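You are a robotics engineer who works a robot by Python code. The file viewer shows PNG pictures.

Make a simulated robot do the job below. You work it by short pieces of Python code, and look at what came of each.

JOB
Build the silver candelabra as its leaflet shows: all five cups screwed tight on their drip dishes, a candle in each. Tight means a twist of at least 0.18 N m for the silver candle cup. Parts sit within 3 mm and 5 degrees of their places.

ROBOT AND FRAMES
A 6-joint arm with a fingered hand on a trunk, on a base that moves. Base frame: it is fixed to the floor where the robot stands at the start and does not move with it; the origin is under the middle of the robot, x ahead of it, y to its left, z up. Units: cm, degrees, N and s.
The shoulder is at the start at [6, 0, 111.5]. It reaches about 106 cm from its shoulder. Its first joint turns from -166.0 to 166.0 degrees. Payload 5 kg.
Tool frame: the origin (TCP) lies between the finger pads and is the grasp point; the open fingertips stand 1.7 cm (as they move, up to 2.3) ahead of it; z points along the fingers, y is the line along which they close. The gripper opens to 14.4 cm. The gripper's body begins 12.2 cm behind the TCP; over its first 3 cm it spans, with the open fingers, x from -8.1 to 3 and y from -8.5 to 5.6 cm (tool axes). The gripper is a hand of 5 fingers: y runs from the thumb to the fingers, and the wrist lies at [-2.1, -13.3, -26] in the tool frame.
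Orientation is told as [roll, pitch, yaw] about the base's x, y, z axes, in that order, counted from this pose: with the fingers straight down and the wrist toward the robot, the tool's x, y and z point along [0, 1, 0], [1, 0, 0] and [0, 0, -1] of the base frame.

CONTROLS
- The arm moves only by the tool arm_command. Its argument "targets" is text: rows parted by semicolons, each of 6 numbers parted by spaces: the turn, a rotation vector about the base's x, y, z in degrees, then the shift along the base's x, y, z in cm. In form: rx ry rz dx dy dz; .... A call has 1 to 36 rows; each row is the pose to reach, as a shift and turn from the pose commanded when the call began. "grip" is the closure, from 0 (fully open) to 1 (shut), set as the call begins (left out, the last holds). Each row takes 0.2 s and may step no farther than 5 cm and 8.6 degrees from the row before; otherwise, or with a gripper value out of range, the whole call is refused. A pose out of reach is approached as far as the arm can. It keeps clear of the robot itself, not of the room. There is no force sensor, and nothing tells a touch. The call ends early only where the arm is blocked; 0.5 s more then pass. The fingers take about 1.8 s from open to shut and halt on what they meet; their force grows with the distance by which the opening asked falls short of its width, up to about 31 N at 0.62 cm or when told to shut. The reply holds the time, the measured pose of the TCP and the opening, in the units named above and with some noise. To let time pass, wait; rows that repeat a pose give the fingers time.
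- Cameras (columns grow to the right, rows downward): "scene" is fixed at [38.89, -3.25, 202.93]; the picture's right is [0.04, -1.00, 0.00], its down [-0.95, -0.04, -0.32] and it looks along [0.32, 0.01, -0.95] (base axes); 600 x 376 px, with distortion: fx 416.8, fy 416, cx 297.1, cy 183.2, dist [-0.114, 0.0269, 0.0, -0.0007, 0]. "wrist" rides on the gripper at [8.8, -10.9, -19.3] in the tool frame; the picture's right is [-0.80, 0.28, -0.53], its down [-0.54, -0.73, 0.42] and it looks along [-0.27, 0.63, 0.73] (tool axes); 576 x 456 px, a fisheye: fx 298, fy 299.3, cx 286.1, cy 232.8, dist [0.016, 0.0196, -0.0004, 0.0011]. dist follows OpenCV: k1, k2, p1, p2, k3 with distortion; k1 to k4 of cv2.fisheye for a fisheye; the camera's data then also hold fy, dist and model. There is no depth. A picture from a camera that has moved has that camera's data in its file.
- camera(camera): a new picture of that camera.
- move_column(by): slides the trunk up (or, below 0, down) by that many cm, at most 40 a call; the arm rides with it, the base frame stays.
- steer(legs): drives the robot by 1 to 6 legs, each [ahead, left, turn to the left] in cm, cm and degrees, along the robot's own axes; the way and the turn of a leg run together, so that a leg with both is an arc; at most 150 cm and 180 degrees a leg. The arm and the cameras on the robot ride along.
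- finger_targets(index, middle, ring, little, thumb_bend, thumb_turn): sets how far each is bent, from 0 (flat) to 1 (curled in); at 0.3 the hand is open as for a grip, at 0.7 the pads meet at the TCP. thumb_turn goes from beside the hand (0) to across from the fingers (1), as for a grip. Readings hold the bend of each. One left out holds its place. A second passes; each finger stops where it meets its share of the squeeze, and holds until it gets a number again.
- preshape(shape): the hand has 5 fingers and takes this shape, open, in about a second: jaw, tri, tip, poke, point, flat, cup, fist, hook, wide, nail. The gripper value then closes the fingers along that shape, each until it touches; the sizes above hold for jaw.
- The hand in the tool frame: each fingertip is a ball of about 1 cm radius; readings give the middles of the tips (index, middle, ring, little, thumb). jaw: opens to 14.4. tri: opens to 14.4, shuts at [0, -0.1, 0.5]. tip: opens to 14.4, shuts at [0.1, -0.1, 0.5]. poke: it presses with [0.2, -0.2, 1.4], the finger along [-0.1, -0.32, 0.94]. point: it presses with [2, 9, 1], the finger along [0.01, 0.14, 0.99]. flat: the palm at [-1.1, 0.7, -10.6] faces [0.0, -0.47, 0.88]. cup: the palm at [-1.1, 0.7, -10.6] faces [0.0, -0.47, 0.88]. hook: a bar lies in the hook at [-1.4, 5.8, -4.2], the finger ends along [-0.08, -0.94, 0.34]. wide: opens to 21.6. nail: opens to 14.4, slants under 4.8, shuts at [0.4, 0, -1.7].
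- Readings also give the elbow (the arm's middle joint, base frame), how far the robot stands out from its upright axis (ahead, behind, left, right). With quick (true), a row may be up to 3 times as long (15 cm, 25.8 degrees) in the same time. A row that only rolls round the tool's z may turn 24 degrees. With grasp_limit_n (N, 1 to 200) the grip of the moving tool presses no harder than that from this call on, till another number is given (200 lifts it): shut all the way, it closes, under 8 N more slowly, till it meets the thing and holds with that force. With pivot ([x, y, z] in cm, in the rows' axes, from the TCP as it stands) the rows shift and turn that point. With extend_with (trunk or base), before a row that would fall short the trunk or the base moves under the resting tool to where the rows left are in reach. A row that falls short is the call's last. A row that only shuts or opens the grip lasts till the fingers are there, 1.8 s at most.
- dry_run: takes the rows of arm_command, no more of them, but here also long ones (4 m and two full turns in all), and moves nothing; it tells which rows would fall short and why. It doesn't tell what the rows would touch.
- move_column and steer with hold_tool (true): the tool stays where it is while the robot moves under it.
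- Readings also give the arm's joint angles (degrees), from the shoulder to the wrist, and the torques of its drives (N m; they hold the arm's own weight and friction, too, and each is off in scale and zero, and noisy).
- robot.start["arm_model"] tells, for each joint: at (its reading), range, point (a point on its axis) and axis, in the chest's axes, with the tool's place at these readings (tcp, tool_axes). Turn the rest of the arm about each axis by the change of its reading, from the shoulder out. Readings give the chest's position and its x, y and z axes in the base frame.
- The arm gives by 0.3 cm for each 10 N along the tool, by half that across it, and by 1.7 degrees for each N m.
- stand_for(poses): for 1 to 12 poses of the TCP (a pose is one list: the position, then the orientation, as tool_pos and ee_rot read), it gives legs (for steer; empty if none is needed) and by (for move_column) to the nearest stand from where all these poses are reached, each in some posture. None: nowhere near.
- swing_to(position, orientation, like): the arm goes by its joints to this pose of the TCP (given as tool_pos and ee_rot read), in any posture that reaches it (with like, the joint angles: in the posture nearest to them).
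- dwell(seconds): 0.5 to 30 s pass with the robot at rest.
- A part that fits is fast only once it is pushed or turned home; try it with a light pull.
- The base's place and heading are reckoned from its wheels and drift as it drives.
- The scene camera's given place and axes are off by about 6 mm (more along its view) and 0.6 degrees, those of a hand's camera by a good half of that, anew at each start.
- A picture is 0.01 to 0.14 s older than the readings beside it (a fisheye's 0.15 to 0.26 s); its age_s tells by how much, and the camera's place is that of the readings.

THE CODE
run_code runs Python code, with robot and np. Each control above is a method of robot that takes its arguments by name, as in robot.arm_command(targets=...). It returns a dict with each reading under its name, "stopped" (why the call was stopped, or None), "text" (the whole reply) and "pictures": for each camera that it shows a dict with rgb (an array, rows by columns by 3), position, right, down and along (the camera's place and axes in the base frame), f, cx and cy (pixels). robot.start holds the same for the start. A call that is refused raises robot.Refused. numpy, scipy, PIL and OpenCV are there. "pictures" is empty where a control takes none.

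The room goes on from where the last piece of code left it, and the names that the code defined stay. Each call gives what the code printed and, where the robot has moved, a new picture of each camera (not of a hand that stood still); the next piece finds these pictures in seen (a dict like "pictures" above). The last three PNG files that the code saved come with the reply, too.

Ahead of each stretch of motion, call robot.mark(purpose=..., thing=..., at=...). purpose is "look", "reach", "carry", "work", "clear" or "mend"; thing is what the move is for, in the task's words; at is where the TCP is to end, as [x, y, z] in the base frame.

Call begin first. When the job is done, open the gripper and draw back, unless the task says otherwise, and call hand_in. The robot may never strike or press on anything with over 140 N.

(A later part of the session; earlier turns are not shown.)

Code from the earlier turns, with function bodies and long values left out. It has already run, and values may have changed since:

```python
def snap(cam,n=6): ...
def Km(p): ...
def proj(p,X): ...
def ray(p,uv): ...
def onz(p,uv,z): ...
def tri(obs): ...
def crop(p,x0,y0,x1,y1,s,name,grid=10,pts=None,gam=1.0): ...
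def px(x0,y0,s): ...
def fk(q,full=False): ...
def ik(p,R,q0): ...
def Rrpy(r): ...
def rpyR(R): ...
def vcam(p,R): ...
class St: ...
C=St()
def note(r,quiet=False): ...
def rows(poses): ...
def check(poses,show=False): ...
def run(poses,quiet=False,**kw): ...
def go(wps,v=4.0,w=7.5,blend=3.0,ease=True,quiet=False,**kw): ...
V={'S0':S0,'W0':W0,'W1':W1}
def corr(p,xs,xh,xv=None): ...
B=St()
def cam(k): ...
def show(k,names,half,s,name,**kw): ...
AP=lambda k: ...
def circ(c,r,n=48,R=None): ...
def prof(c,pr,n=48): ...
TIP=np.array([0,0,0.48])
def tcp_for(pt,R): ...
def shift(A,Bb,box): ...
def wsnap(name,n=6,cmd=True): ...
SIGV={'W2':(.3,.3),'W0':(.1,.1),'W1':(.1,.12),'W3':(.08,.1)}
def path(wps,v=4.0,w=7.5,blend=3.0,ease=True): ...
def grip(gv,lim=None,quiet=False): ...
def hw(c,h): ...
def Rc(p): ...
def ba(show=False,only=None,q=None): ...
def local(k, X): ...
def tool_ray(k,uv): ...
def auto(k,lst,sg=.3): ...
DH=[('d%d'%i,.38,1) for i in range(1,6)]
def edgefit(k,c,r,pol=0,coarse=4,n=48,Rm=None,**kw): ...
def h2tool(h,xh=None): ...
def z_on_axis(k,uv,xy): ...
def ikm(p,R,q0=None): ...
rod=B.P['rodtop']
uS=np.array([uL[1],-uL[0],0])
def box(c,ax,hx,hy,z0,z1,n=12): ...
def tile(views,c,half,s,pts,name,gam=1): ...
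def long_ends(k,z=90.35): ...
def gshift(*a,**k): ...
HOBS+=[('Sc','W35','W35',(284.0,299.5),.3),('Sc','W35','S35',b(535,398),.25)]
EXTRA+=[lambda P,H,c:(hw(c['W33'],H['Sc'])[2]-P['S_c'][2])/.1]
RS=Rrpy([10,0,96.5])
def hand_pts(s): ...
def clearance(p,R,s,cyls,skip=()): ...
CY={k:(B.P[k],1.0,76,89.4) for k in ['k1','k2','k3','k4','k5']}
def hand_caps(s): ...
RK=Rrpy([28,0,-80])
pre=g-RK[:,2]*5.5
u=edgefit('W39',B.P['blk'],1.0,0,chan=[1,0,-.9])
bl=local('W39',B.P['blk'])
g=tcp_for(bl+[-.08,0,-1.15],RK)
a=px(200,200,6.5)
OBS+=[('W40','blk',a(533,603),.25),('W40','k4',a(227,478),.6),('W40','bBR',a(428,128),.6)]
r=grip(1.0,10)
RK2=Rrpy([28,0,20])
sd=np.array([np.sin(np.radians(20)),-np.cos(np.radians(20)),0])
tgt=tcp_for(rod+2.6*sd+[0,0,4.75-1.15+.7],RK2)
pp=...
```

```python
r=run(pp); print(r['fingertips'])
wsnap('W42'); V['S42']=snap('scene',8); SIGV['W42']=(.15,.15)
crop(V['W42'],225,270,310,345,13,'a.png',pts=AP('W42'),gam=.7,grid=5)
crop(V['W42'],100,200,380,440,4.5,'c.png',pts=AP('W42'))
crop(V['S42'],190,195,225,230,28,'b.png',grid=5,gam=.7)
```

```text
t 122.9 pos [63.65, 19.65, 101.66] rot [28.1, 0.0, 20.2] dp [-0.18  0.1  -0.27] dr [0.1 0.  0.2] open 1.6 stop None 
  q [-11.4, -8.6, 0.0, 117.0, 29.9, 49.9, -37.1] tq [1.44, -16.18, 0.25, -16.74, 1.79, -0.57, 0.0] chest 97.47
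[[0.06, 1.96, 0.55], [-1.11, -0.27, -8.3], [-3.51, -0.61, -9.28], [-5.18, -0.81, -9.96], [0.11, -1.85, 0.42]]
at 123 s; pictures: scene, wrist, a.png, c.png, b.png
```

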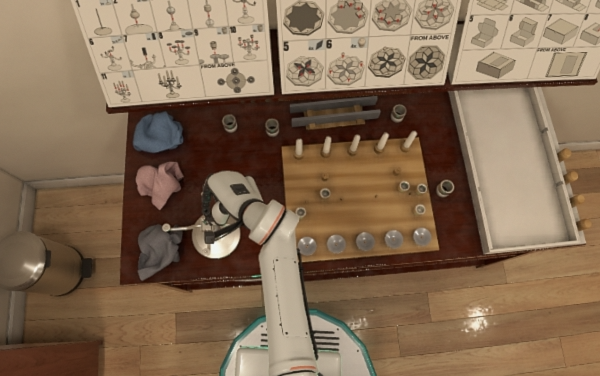

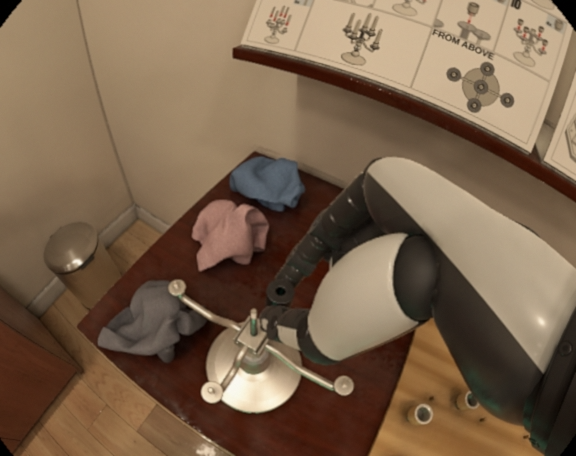

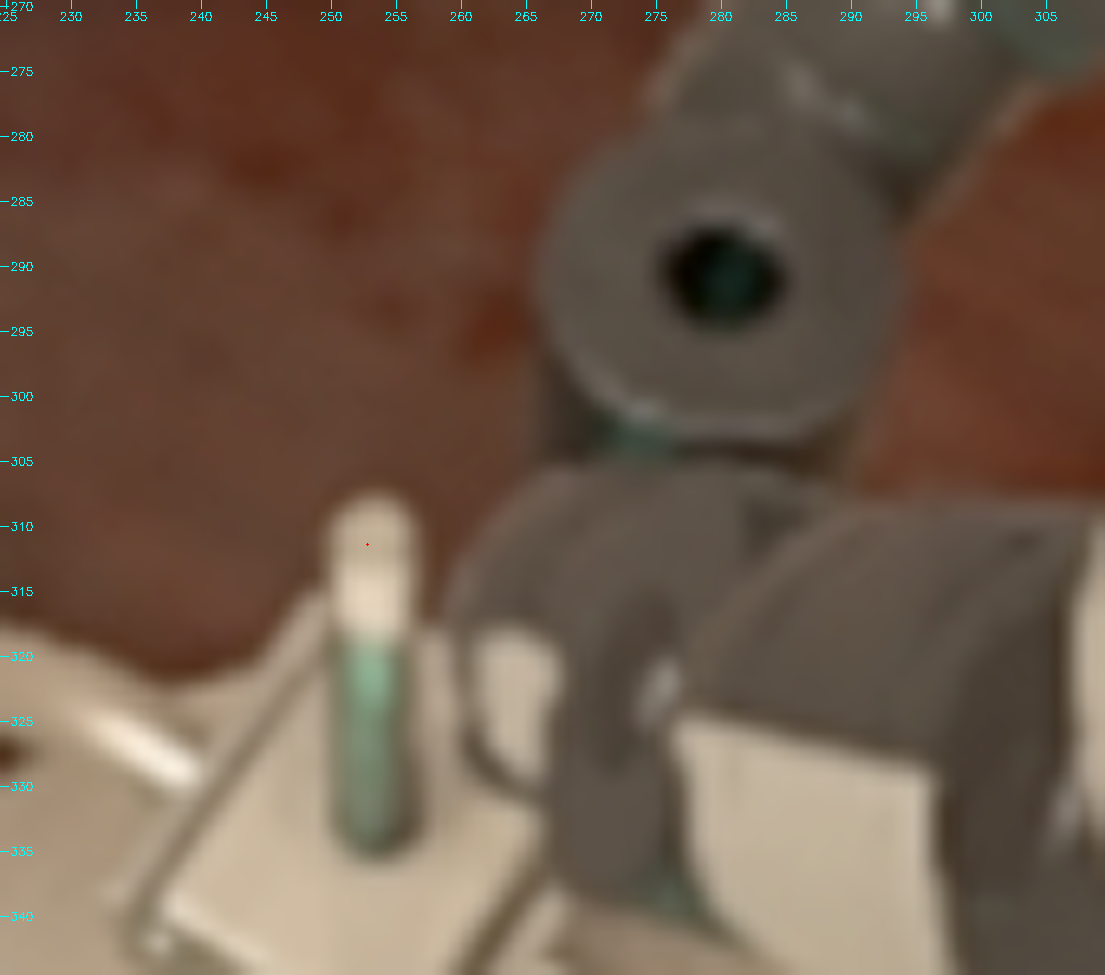

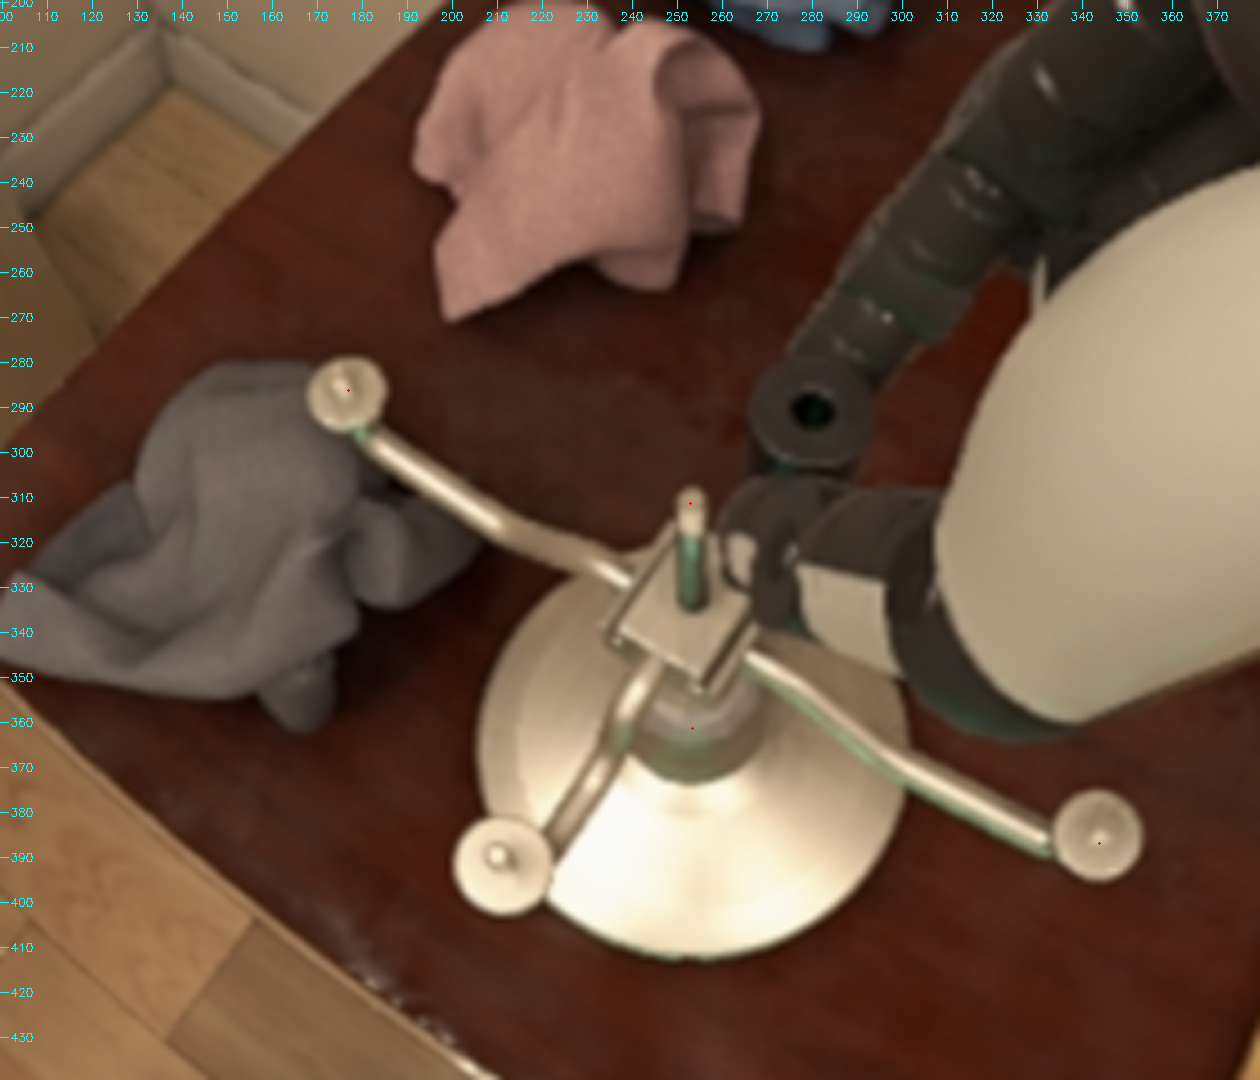

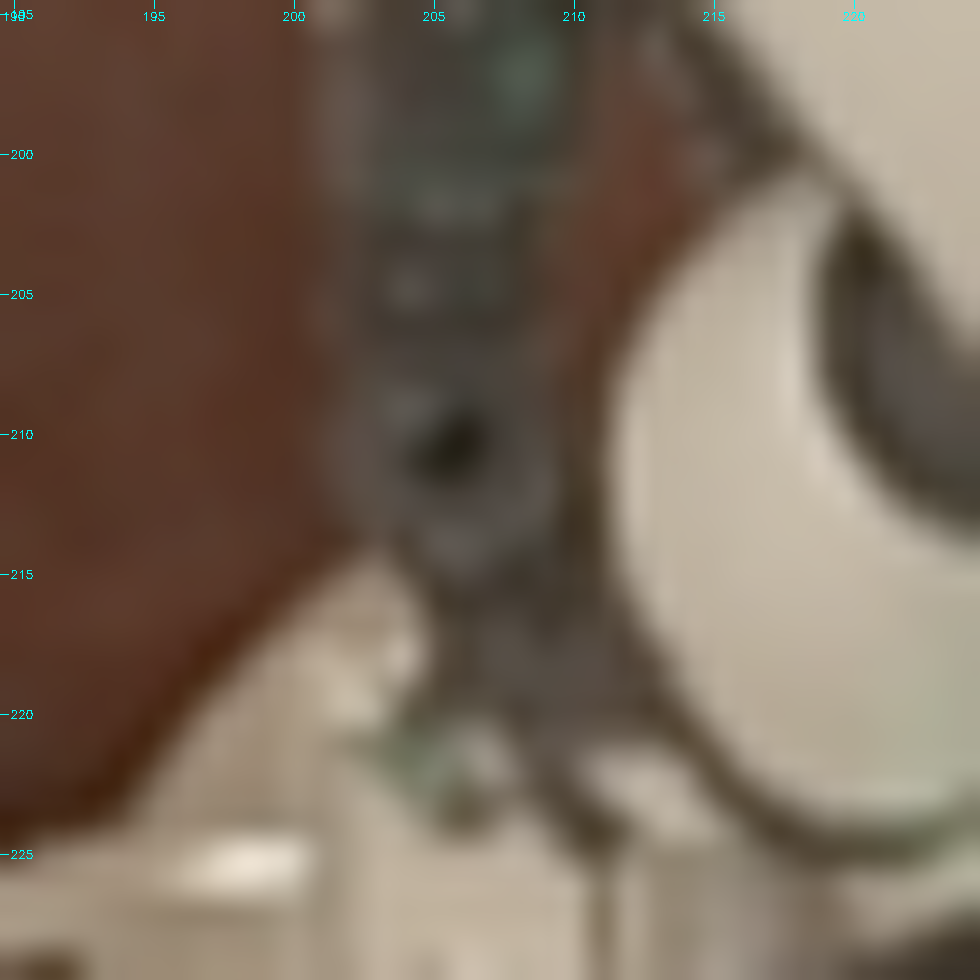

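```python
a=px(225,270,13); b=px(190,195,28)
OBS+=[('W42','rodtop',a(374,533),.35)]
for n,X in (('B_l',B.P['A_l']),('B_r',B.P['A_r']),('B_n',np.r_[(B.P['rodtop']-8*uS)[:2],92.6]),('B_f',np.r_[(B.P['rodtop']+8*uS)[:2],92.6])):
    for k in ['W42','S39']+(['W38'] if n in('B_n','B_r') else []):
        if (k,n)==('W42','B_f'): continue
        u=edgefit(k,X,1.12,-1); ok=abs(u[1]-1)<.06 and u[3]>30; print(n,k,u[0].round(1),np.round(u[1:],2),ok)
        if ok: OBS.append((k,n,tuple(u[0]),.35))
OBS+=[('W38','rodtop',px(245,255,12)(880,232),.5)]; SIGV['W38']=(.15,.15)
B.H['blk']=Rc(cam('W40')).T@(B.P['blk']-cam('W40')['position'])
HOBS+=[('blk','W42','W42',a(722,272),.25),('blk','W42','S42',b(452,450),.3)]
EXTRA+=[lambda P,H,c:(hw(c['W40'],H['blk'])[2]-P['blk'][2])/.08]
dv=ba(only=['rodtop','B_l','B_r','B_n'],q=lambda P,H,c:P['rodtop']-hw(c['W42'],H['blk']))
top=hw(cam('W42'),B.H['blk']); print(B.xv['W42'].round(2),h2tool(B.H['blk']).round(2),top, z_on_axis('W42',a(376,825),B.P['rodtop']))
X=prof(top,[(1.02,-z) for z in (0,1,2,3,4,4.75)],32)
crop(V['W42'],255,270,305,325,16,'a.png',pts=proj(cam('W42'),X),gam=.6,grid=5)
crop(V['S42'],190,195,225,230,24,'b.png',pts=proj(cam('S42'),X),grid=5,gam=.7)
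```

```text
B_l W42 [176.6 286.9] [ 1.01  0.14 48.  ] True
B_l S39 [165.7 227.1] [ 1.    0.08 48.  ] True
B_r W42 [343.5 385.1] [ 0.99  0.1  48.  ] True
B_r S39 [248.5 221.3] [ 1.01  0.1  45.  ] True
B_r W38 [233.5 442.9] [ 0.98  0.15 39.  ] True
B_n W42 [211.3 391.9] [ 0.96  0.21 47.  ] True
B_n S39 [210.5 253.6] [ 1.01  0.24 25.  ] False
B_n W38 [195.  253.6] [ 0.98  0.16 48.  ] True
B_f S39 [204.8 194.2] [ 1.03  0.1  48.  ] True
xs [ 0.1  -0.13  0.45 -0.25  0.16 -0.59] xh [-0.04 -0.07  0.12  0.11  0.03  0.11] sd [0.06 0.09 0.13 0.07 0.07 0.06] rms 0.39
rodtop [62.86 22.17 97.18] [0.06 0.06 0.16]
B_l [61.38 33.54 90.11] [0.16 0.31 0.62]
B_r [64.38 10.71 90.09] [0.14 0.07 0.48]
B_n [54.91 20.94 92.64] [0.07 0.1  0.26]
query [-0.87   2.003 -5.172] sd [0.087 0.066 0.208]
[-0.04 -0.01 -0.07  0.01  0.01 -0.  ] [ 0.73  0.23 -0.33] [ 63.73053563  20.17074645 102.35442975] (np.float64(91.08), np.float64(0.24))
at 123 s; pictures: a.png, b.png
```

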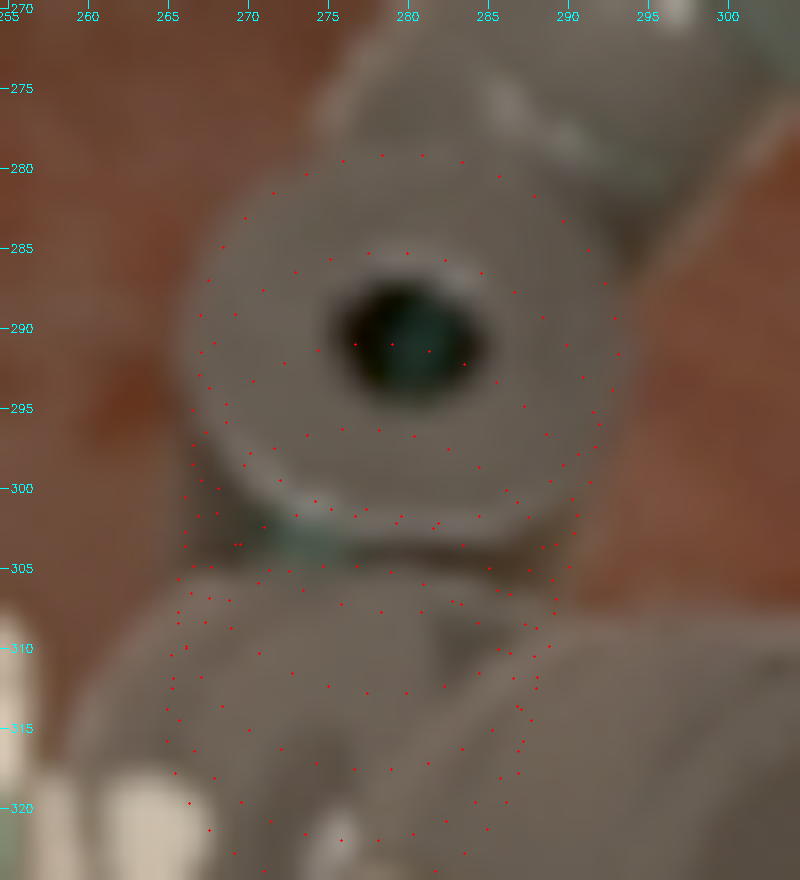

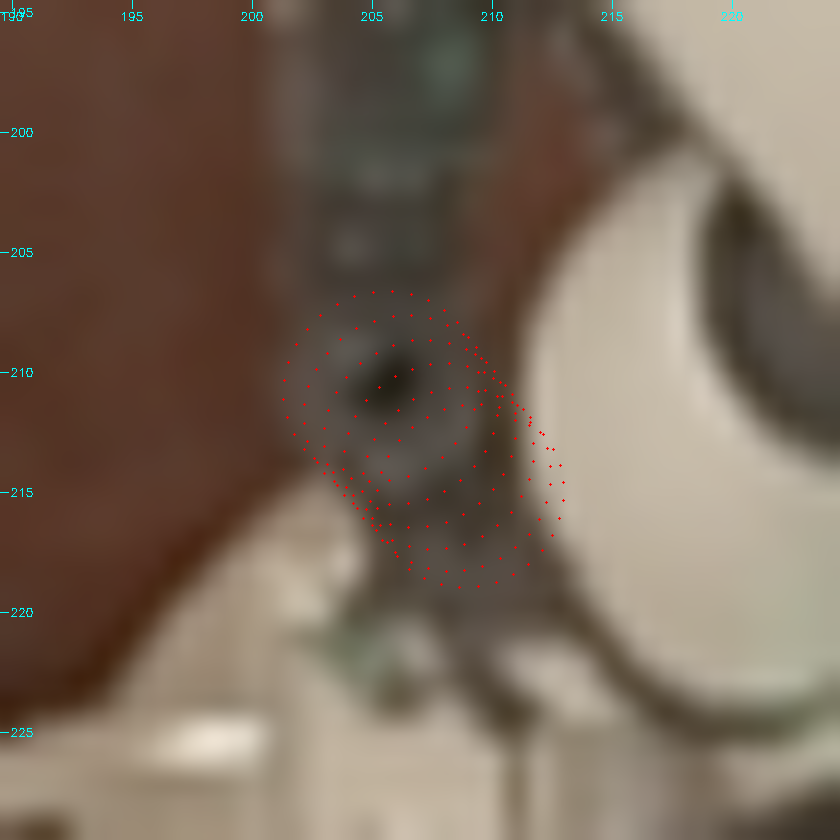

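```python
p_al=C.p+[-0.78,2.03,0]; z0=C.p[2]
r=go([(p_al,RK2),(p_al+[0,0,-1.5],RK2)],v=[1.5,0.5],blend=0)
wsnap('W43')
print(gshift(V['W42'],V['W43'],(268,281,292,303)),r['fingertips'])
crop(V['W43'],225,270,310,365,11,'a.png',pts=AP('W43'),gam=.7,grid=5)
```

```text
t 124.9 pos [62.89, 21.72, 100.34] rot [28.1, 0.0, 20.2] dp [-0.16  0.14 -0.09] dr [0.1 0.  0.2] open 1.61 stop None 
  q [-14.6, -8.5, 0.0, 119.1, 31.3, 45.7, -34.7] tq [0.4, -16.72, 0.69, -16.55, 1.59, -0.73, 0.06] chest 97.47
(array([-0.19,  1.12], dtype=float32), 0.96) [[0.07, 1.87, 0.65], [-1.11, -0.27, -8.3], [-3.51, -0.61, -9.28], [-5.18, -0.81, -9.96], [0.01, -1.75, 0.33]]
at 125 s; pictures: scene, wrist, a.png
```

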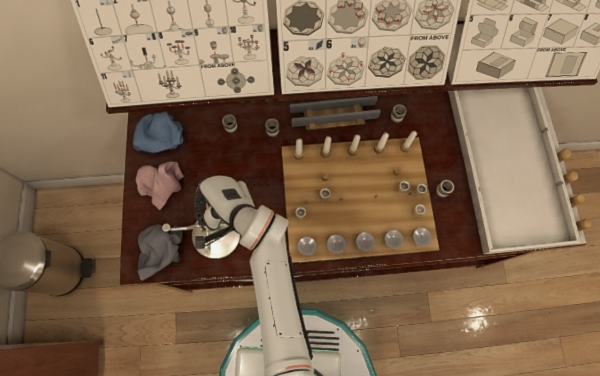

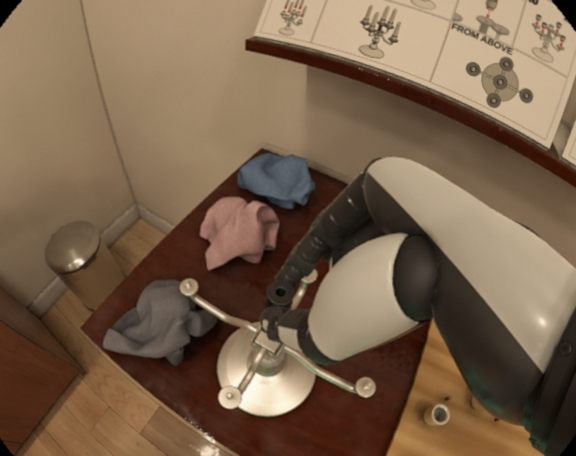

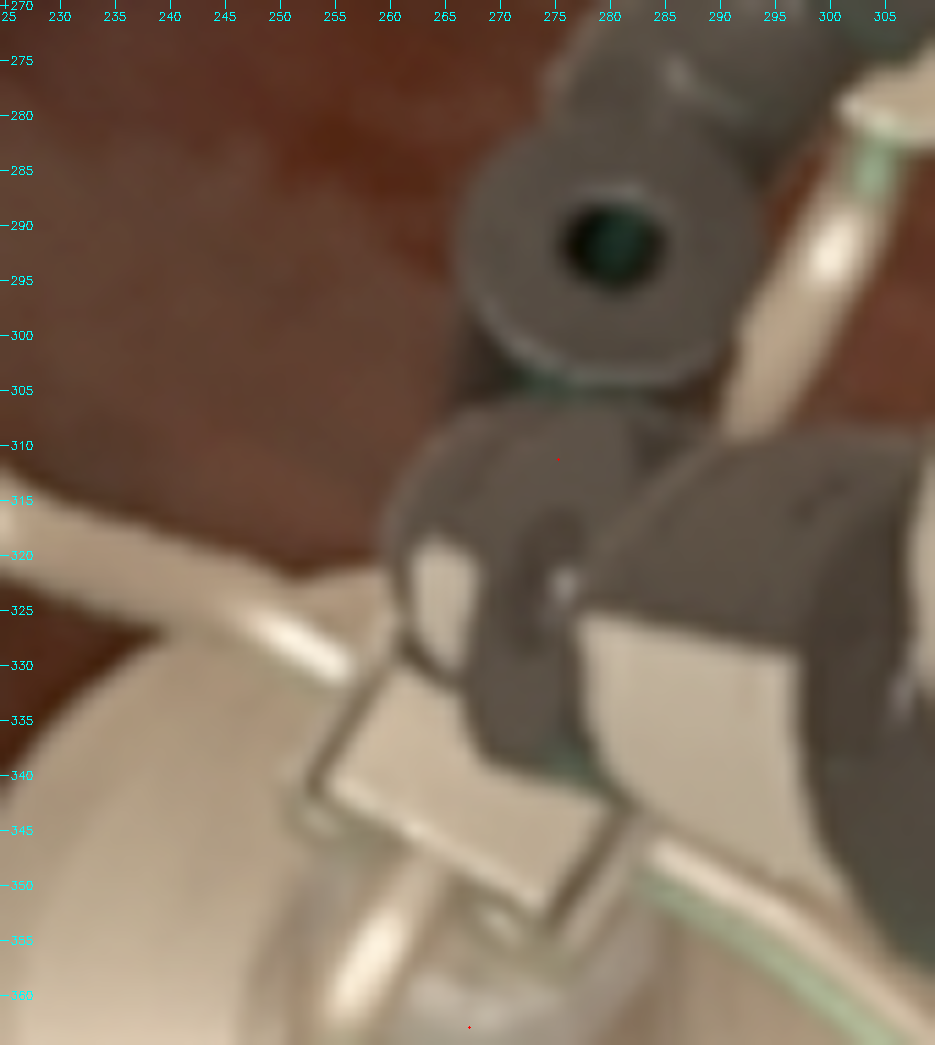

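```python
pe=np.r_[C.p[:2],z0-5.9]
r=go([(pe,RK2)],v=1.0); print(r['fingertips'])
wsnap('W44')
crop(V['W44'],240,260,320,345,11,'a.png',pts=AP('W44'),gam=.7,grid=5)
robot.mark(purpose='clear',thing='black sleeve',at=(C.p+3*sd+[0,0,4]).tolist())
r=grip(0.76)
wsnap('W45'); V['S45']=snap('scene',6)
crop(V['W45'],240,260,320,345,11,'b.png',pts=AP('W45'),gam=.7,grid=5)
# dish shape
X=prof(B.P['d1'],[(2.8,.5),(.38,0)],64)
tile(['W5','W12','W13'],B.P['d1'],48,5,X,'c.png')
```

```text
t 127.0 pos [62.81, 21.57, 95.94] rot [28.1, 0.0, 20.2] dp [-0.24 -0.01 -0.09] dr [0.1 0.  0.2] open 1.61 stop None 
  q [-14.6, -6.2, 0.0, 123.3, 39.1, 40.4, -41.1] tq [0.89, -17.38, -0.15, -15.36, 1.54, -0.44, -0.08] chest 97.47
[[0.07, 1.87, 0.65], [-1.11, -0.27, -8.3], [-3.51, -0.61, -9.28], [-5.18, -0.81, -9.96], [0.01, -1.75, 0.33]]
t 128.7 pos [62.81, 21.55, 95.98] rot [28.1, 0.0, 20.2] dp [-0.24 -0.03 -0.05] dr [0.1 0.  0.2] open 3.32 stop None 
  q [-14.6, -6.2, 0.0, 123.2, 39.0, 40.4, -41.1] tq [0.84, -16.43, -0.44, -15.3, 1.38, -0.44, 0.0] chest 97.47
at 129 s; pictures: scene, wrist, a.png, b.png, c.png
```

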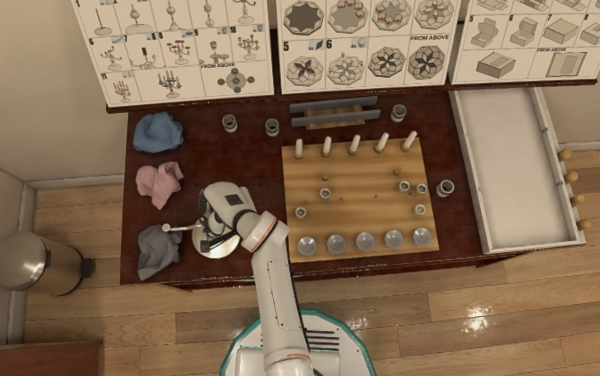

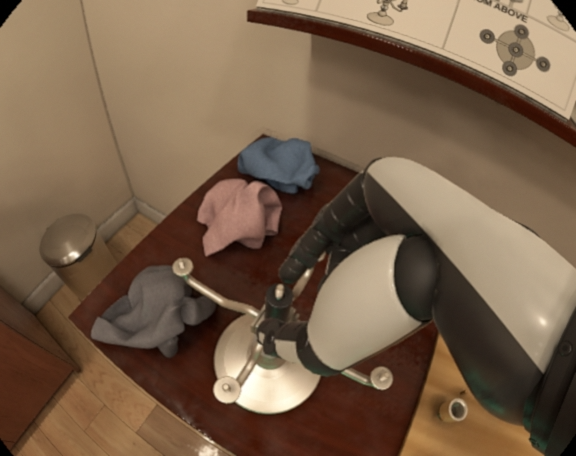

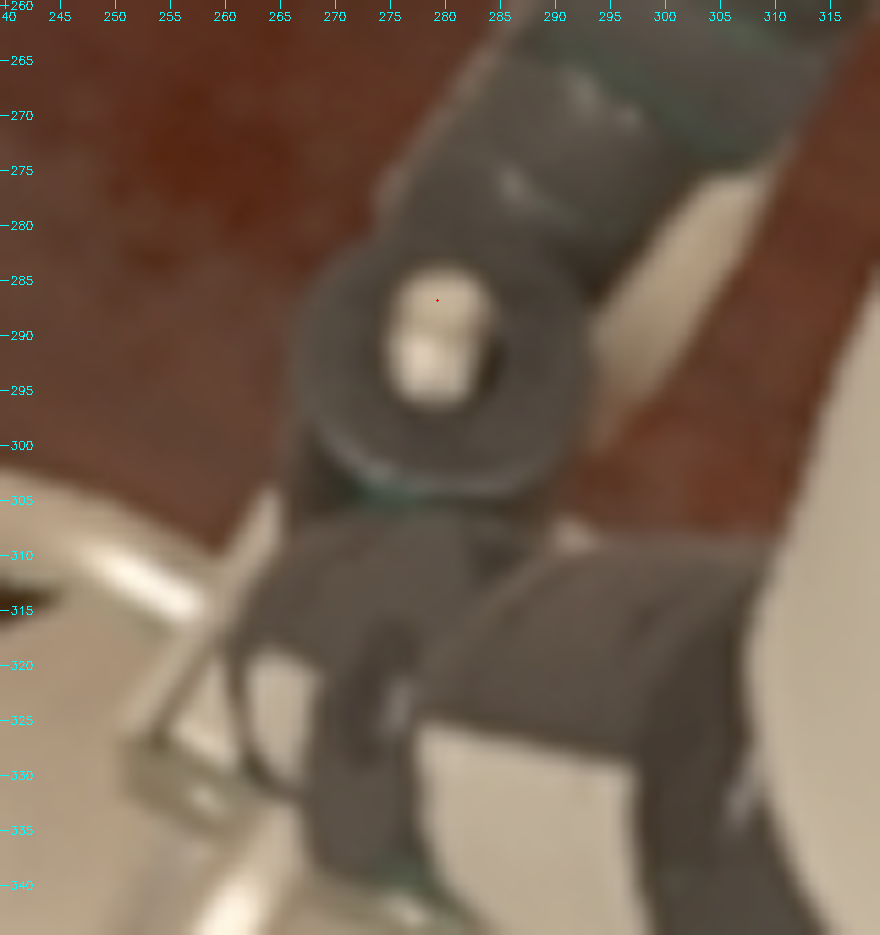

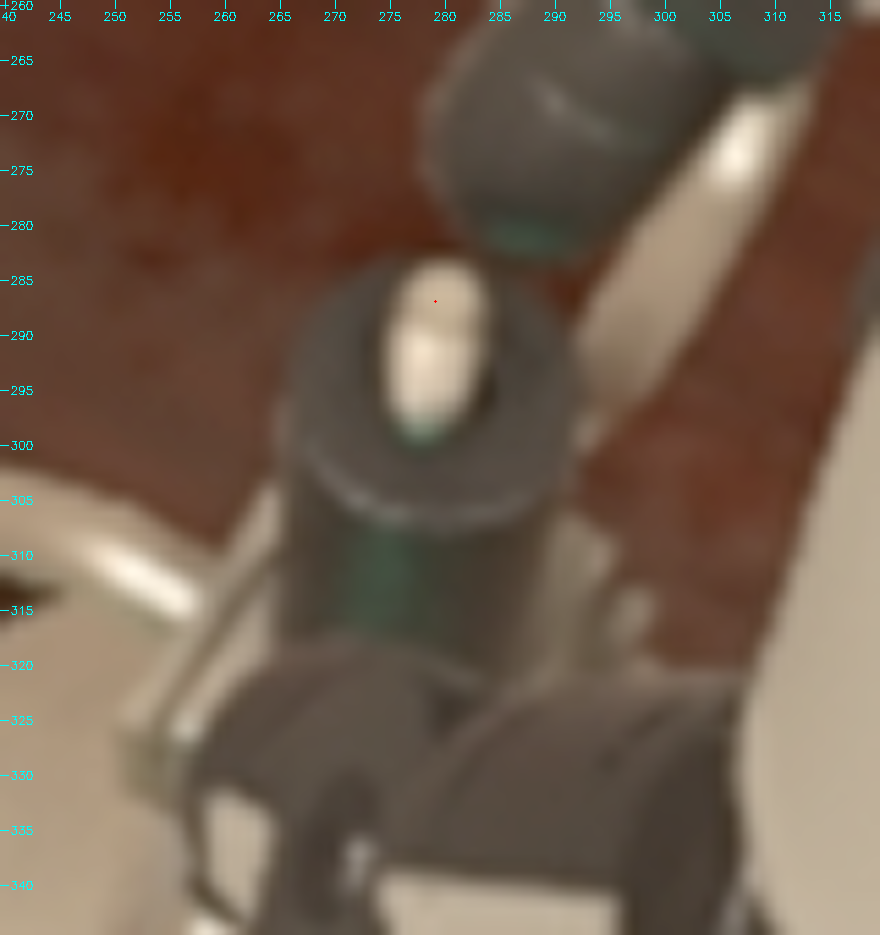

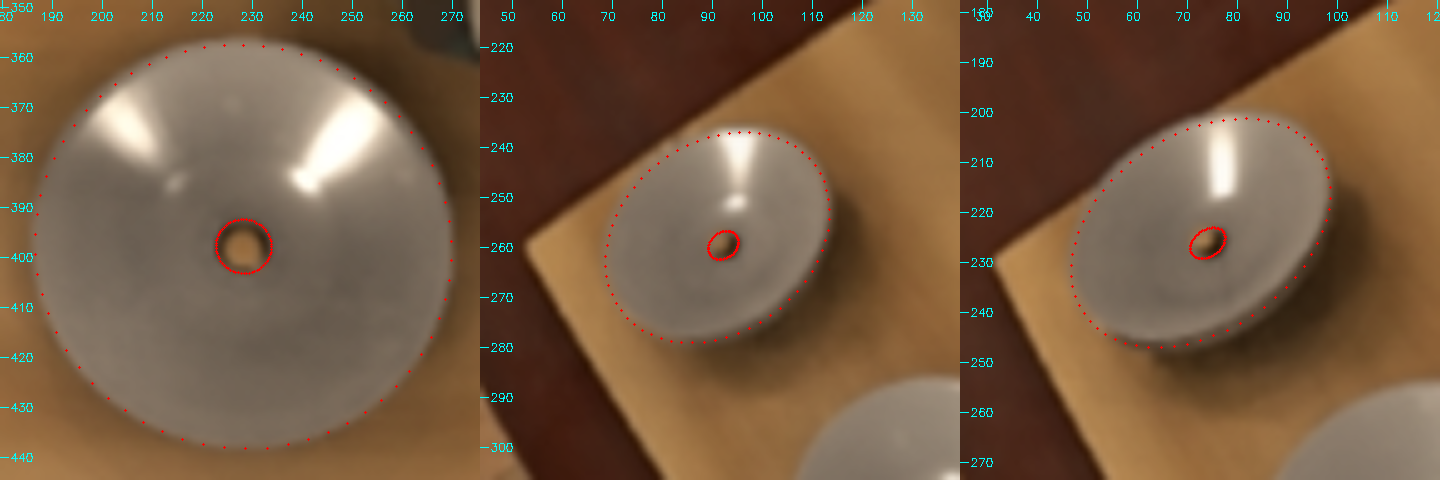

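```python
OBS+=[('W45','rodtop',px(240,260,11)(441,299),.4)]; SIGV['W45']=(.15,.15)
for n,views in (('d1',['W2','W3','W5','W12','W13','W19','S0']),('d2',['W3','W6','W12','W13','W19','W20','S0']),('d3',['W2','W3','W12','W13','W19','W20','S0']),('d4',['W2','W19','W20','S0'])):
    ob=[];sc=[]
    for k in views:
        u=edgefit(k,B.P[n]+[0,0,.55],2.85,-1,coarse=1.5,chan=[-1.2,0,2.2])
        if u[3]>30: ob.append((cam(k),u[0])); sc.append((k,round(u[1]*2.85,2)))
    X,res=tri(ob); print(n,B.P[n].round(2),(X-B.P[n]).round(2),sc,np.abs(res).max())
tile(['W20','W13'],B.P['d1'],36,10,prof(B.P['d1'],[(2.85,.6),(.38,0)],48),'a.png')
tile(['W20','W13'],B.P['d2'],40,9,None,'b.png')
```

```text
d1 [60.34 -5.83 78.33] [0.02 0.01 0.66] [('W2', np.float64(2.82)), ('W3', np.float64(2.83)), ('W5', np.float64(2.83)), ('W12', np.float64(2.81)), ('W13', np.float64(2.81)), ('W19', np.float64(2.82)), ('S0', np.float64(2.81))] 0.3
d2 [ 61.44 -14.55  78.3 ] [-0.01 -0.01  0.72] [('W3', np.float64(2.84)), ('W6', np.float64(2.83)), ('W12', np.float64(2.82)), ('W13', np.float64(2.82)), ('W19', np.float64(2.82)), ('W20', np.float64(2.82)), ('S0', np.float64(2.83))] 0.2
d3 [ 62.58 -23.26  78.35] [-0.02 -0.01  0.7 ] [('W2', np.float64(2.83)), ('W3', np.float64(2.82)), ('W12', np.float64(2.82)), ('W13', np.float64(2.82)), ('W19', np.float64(2.82)), ('W20', np.float64(2.82)), ('S0', np.float64(2.84))] 0.3
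d4 [ 63.69 -31.97  78.34] [-0.03  0.    0.71] [('W2', np.float64(2.83)), ('W19', np.float64(2.82)), ('W20', np.float64(2.82)), ('S0', np.float64(2.81))] 0.4
at 129 s; pictures: a.png, b.png
```

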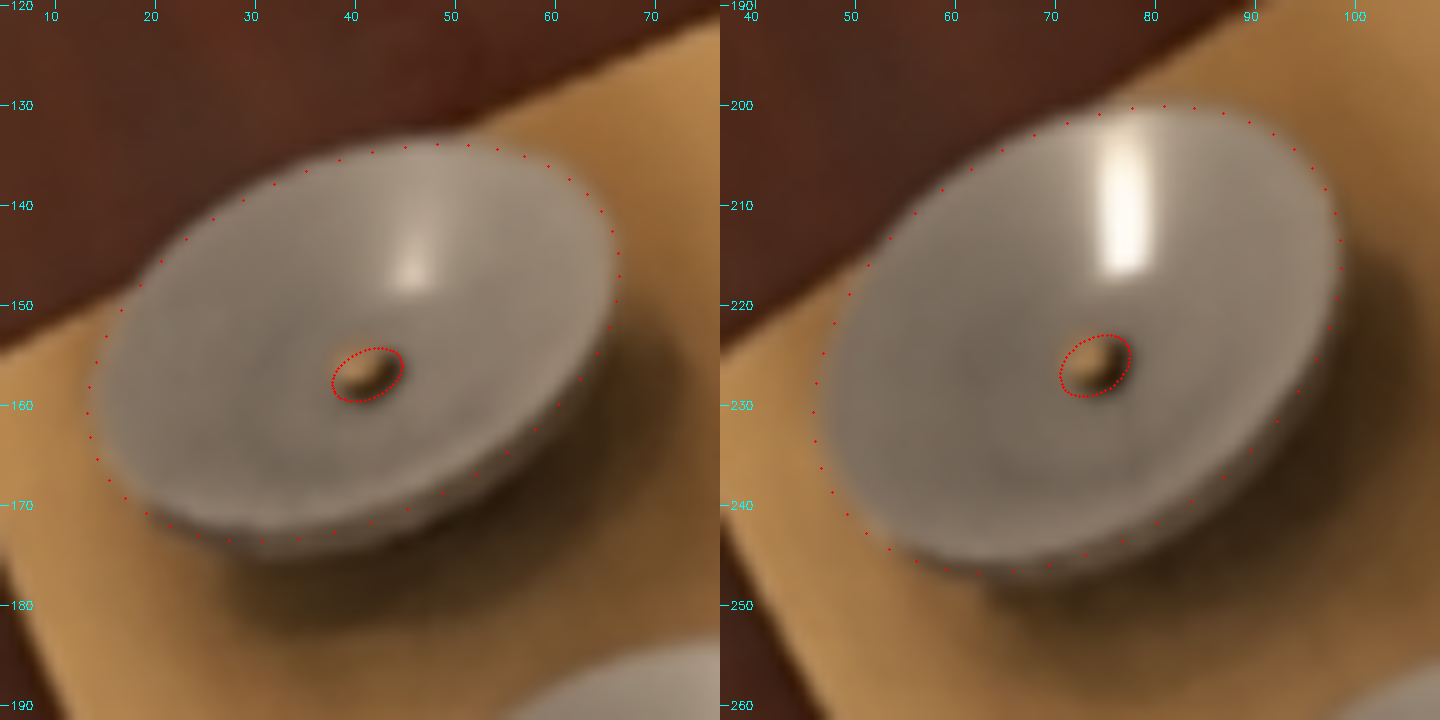

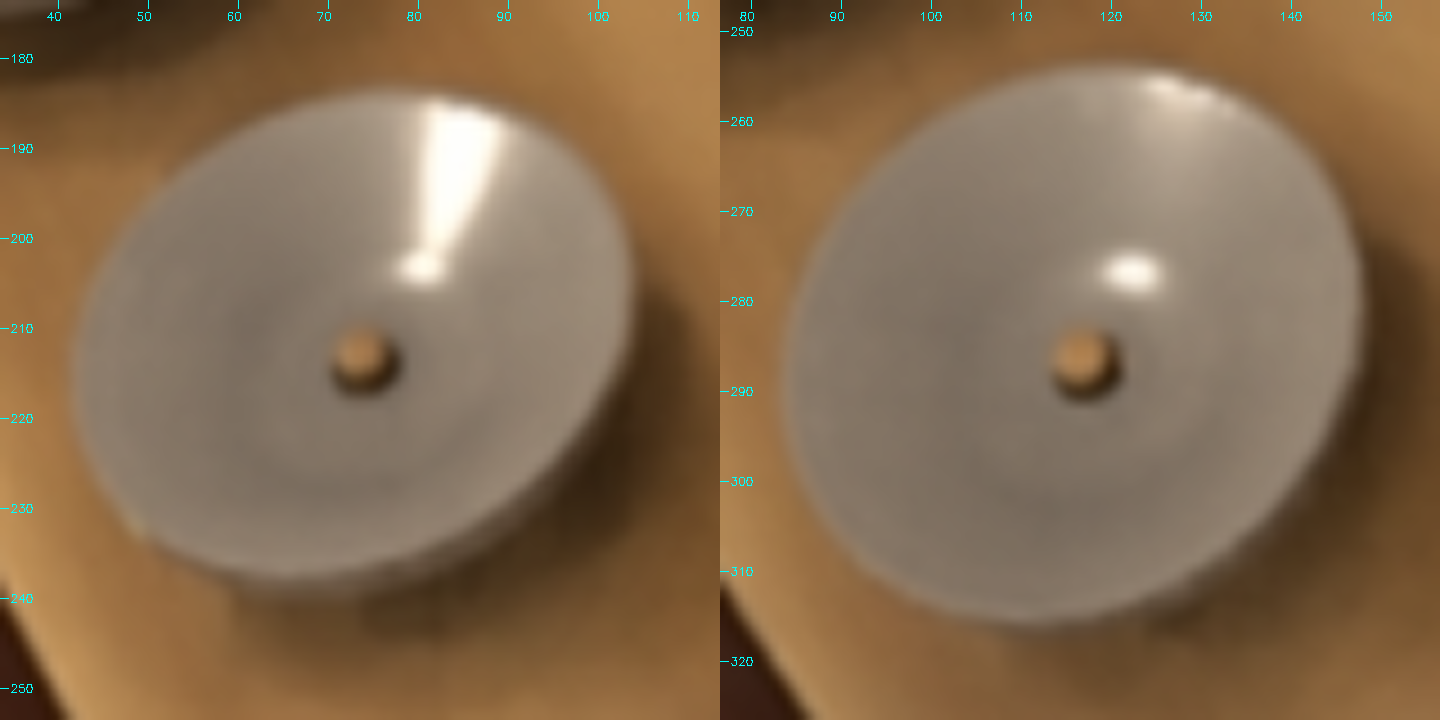

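```python
print(z_on_axis('W38',px(160,170,5.5)(208,427),B.P['B_n']),z_on_axis('W31',px(130,200,6)(152,130),B.P['A_l']))
GREY=[-1.2,0,2.2]; RD=2.82; DZ=.71
def Ry(yaw,roll=12): return Rrpy([roll,0,yaw])
def sdv(yaw): return np.array([np.sin(np.radians(yaw)),-np.cos(np.radians(yaw)),0])
def fwv(yaw): return np.array([np.cos(np.radians(yaw)),np.sin(np.radians(yaw)),0])
def rim3d(k,c,r,**kw):
    cm=cam(k); X=np.array(c,float)
    for i in range(3):
        u=edgefit(k,X,r,kw.get('pol',-1),coarse=kw.get('coarse',4) if i==0 else .5,n=72,chan=kw.get('chan'),mask=kw.get('mask'))
        X=cm['position']+ray(cm,u[0])[0]*np.linalg.norm(X-cm['position'])/u[1]
    return X,u
def tipmid(k): return V[k]['tp']+V[k]['tR']@TIP
def nofing(pts): return ~(((pts[:,0]>255)&(pts[:,1]>318))|(pts[:,0]>303))
NV=[45]
def nv():
    NV[0]+=1; return 'W%d'%NV[0]
def dish_check(n):
    k=nv(); wsnap(k); X,u=rim3d(k,B.P[n]+[0,0,DZ],RD,chan=GREY,mask=nofing)
    h=edgefit(k,X-[0,0,DZ],.38,1,coarse=1.5)
    d=X-tipmid(k); print(k,'rim',X.round(2),'vs known',(X-B.P[n]-[0,0,DZ]).round(2),np.round(u[1:],2),'rim-tips',d.round(2),'hole px err',(h[0]-proj(cam(k),X-[0,0,DZ])[0]).round(1))
    return k,X,d
R1=Ry(-18); g=tcp_for(B.P['d1']+[0,0,.52],R1)
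robot.mark(purpose='reach',thing='first drip dish',at=g.tolist())
pp=path([(C.p+2.5*sd+[0,0,3],RK2),((62,6,98),Ry(3,20)),(g+[0,.5,7],R1),(g+[0,0,2.5],R1),(g,R1)],v=[3.5,4.2,4.2,3,1.5],blend=2.5); check(pp,True)
```

```text
(np.float64(93.7), np.float64(0.63)) (np.float64(91.64), np.float64(0.13))
check: rows 16 max step 13.5 end [  6. -10.   0. 149.  52.   3. -37.] min|J6| 3.0 BAD
at 129 s; pictures: none, as the robot has not moved
```

```python
SITE={'near':np.r_[B.P['B_n'][:2],92.66],'far':np.r_[(2*B.P['rodtop']-B.P['B_n'])[:2],92.66],'left':np.r_[B.P['B_l'][:2],90.4],'right':np.r_[B.P['B_r'][:2],90.4],'centre':np.r_[B.P['rodtop'][:2],96.0]}
for n in ['d1','d2','d3','d4','d5']:
    print(n,[(y,)+tuple(ikm(B.P[n]+[0,0,1],Ry(y))[0][[3,4,5,6]].round(0).astype(int).tolist()) for y in (-60,-40,-20,0,20,45,65)])
for n,p in SITE.items():
    print(n,[(y,)+tuple(ikm(p+[0,0,1.5],Ry(y))[0][[3,4,5,6]].round(0).astype(int).tolist()) for y in (-50,-35,-10,20,50,75)])
```

```text
d1 [(-60, 145, -75, 43, 120), (-40, 149, -79, 22, 111), (-20, 149, 10, 2, 8), (0, 145, 68, 22, -83), (20, 138, 55, 40, -99), (45, 127, 37, 59, -116), (65, 117, 24, 73, -128)]
d2 [(-60, 145, -78, 31, 115), (-40, 147, -77, 10, 101), (-20, 144, 72, 12, -72), (0, 138, 61, 32, -92), (20, 130, 46, 49, -106), (45, 118, 29, 67, -121), (65, 109, 17, 81, -134)]
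d3 [(-60, 141, -78, 20, 109), (-40, 140, 26, 3, -9), (-20, 136, 66, 22, -80), (0, 129, 53, 40, -96), (20, 119, 39, 57, -109), (45, 107, 22, 76, -125), (65, 97, 9, 90, -139)]
d4 [(-60, 133, -70, 12, 95), (-40, 131, 60, 10, -55), (-20, 125, 57, 29, -82), (0, 116, 45, 47, -98), (20, 106, 32, 64, -111), (45, 92, 15, 84, -129), (65, 82, 2, 99, -144)]
d5 [(-60, 123, -35, 8, 55), (-40, 119, 53, 17, -58), (-20, 112, 49, 36, -82), (0, 102, 37, 55, -97), (20, 90, 25, 73, -112), (45, 74, 8, 95, -132), (65, 62, -7, 113, -150)]
near [(-50, 121, -65, 83, 101), (-35, 126, -63, 70, 93), (-10, 133, -49, 47, 69), (20, 133, 0, 32, -1), (50, 126, 27, 51, -65), (75, 115, 24, 72, -95)]
far [(-50, 98, -64, 76, 92), (-35, 104, -59, 62, 84), (-10, 110, -40, 39, 57), (20, 108, 8, 34, -14), (50, 98, 25, 56, -67), (75, 83, 18, 80, -94)]
left [(-50, 96, -66, 86, 101), (-35, 104, -63, 72, 96), (-10, 113, -54, 47, 79), (20, 115, -14, 27, 22), (50, 109, 27, 41, -51), (75, 97, 26, 64, -83)]
right [(-50, 123, -63, 65, 96), (-35, 128, -57, 50, 84), (-10, 131, -29, 30, 42), (20, 127, 25, 36, -42), (50, 115, 29, 61, -86), (75, 103, 18, 82, -110)]
centre [(-50, 107, -65, 83, 92), (-35, 113, -60, 69, 84), (-10, 119, -43, 46, 58), (20, 119, 3, 37, -8), (50, 110, 23, 57, -64), (75, 98, 19, 79, -93)]
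at 129 s; pictures: none, as the robot has not moved
```

```python
R1=Ry(45); g=tcp_for(B.P['d1']+[0,0,.52],R1)
robot.mark(purpose='reach',thing='first drip dish',at=g.tolist())
pp=path([(C.p+2.5*sd+[0,0,3],RK2),((62,6,98),Ry(33,20)),(g+[0,.5,7],R1),(g+[0,0,2.5],R1),(g,R1)],v=[3.5,4.2,4.2,3,1.5],blend=2.5); check(pp,True)
r=run(pp,grip=0.5); print(r['fingertips'])
k,X,d=dish_check('d1'); V['S46']=snap('scene',8)
crop(V[k],220,235,345,370,8,'a.png',pts=proj(cam(k),prof(X,[(RD,0),(.38,-DZ)])))
crop(V['S46'],150,175,270,270,10,'b.png')
```

```text
check: rows 16 max step 9.4 end [  21.   10.    0.  127.   37.   59. -116.] min|J6| 43.0 ok
t 132.3 pos [60.4, -5.9, 79.11] rot [12.1, 0.1, 45.2] dp [-0.01  0.   -0.21] dr [-0.   0.1  0.2] open 6.81 stop None 
  q [21.0, 10.2, 0.0, 126.9, 37.0, 59.2, -115.7] tq [0.63, -18.99, 0.0, -10.72, 1.66, 1.42, 0.08] chest 97.48
[[0.01, 4.6, 0.63], [-1.2, -0.65, -6.67], [-3.46, -0.95, -7.87], [-5.03, -1.08, -8.83], [0.02, -4.72, 0.55]]
W46 rim [60.26 -5.96 79.4 ] vs known [-0.08 -0.12  0.37] [ 0.99  0.16 33.  ] rim-tips [-0.1  -0.09  0.75] hole px err [-0.7 -0.7]
at 132 s; pictures: scene, wrist, a.png, b.png
```

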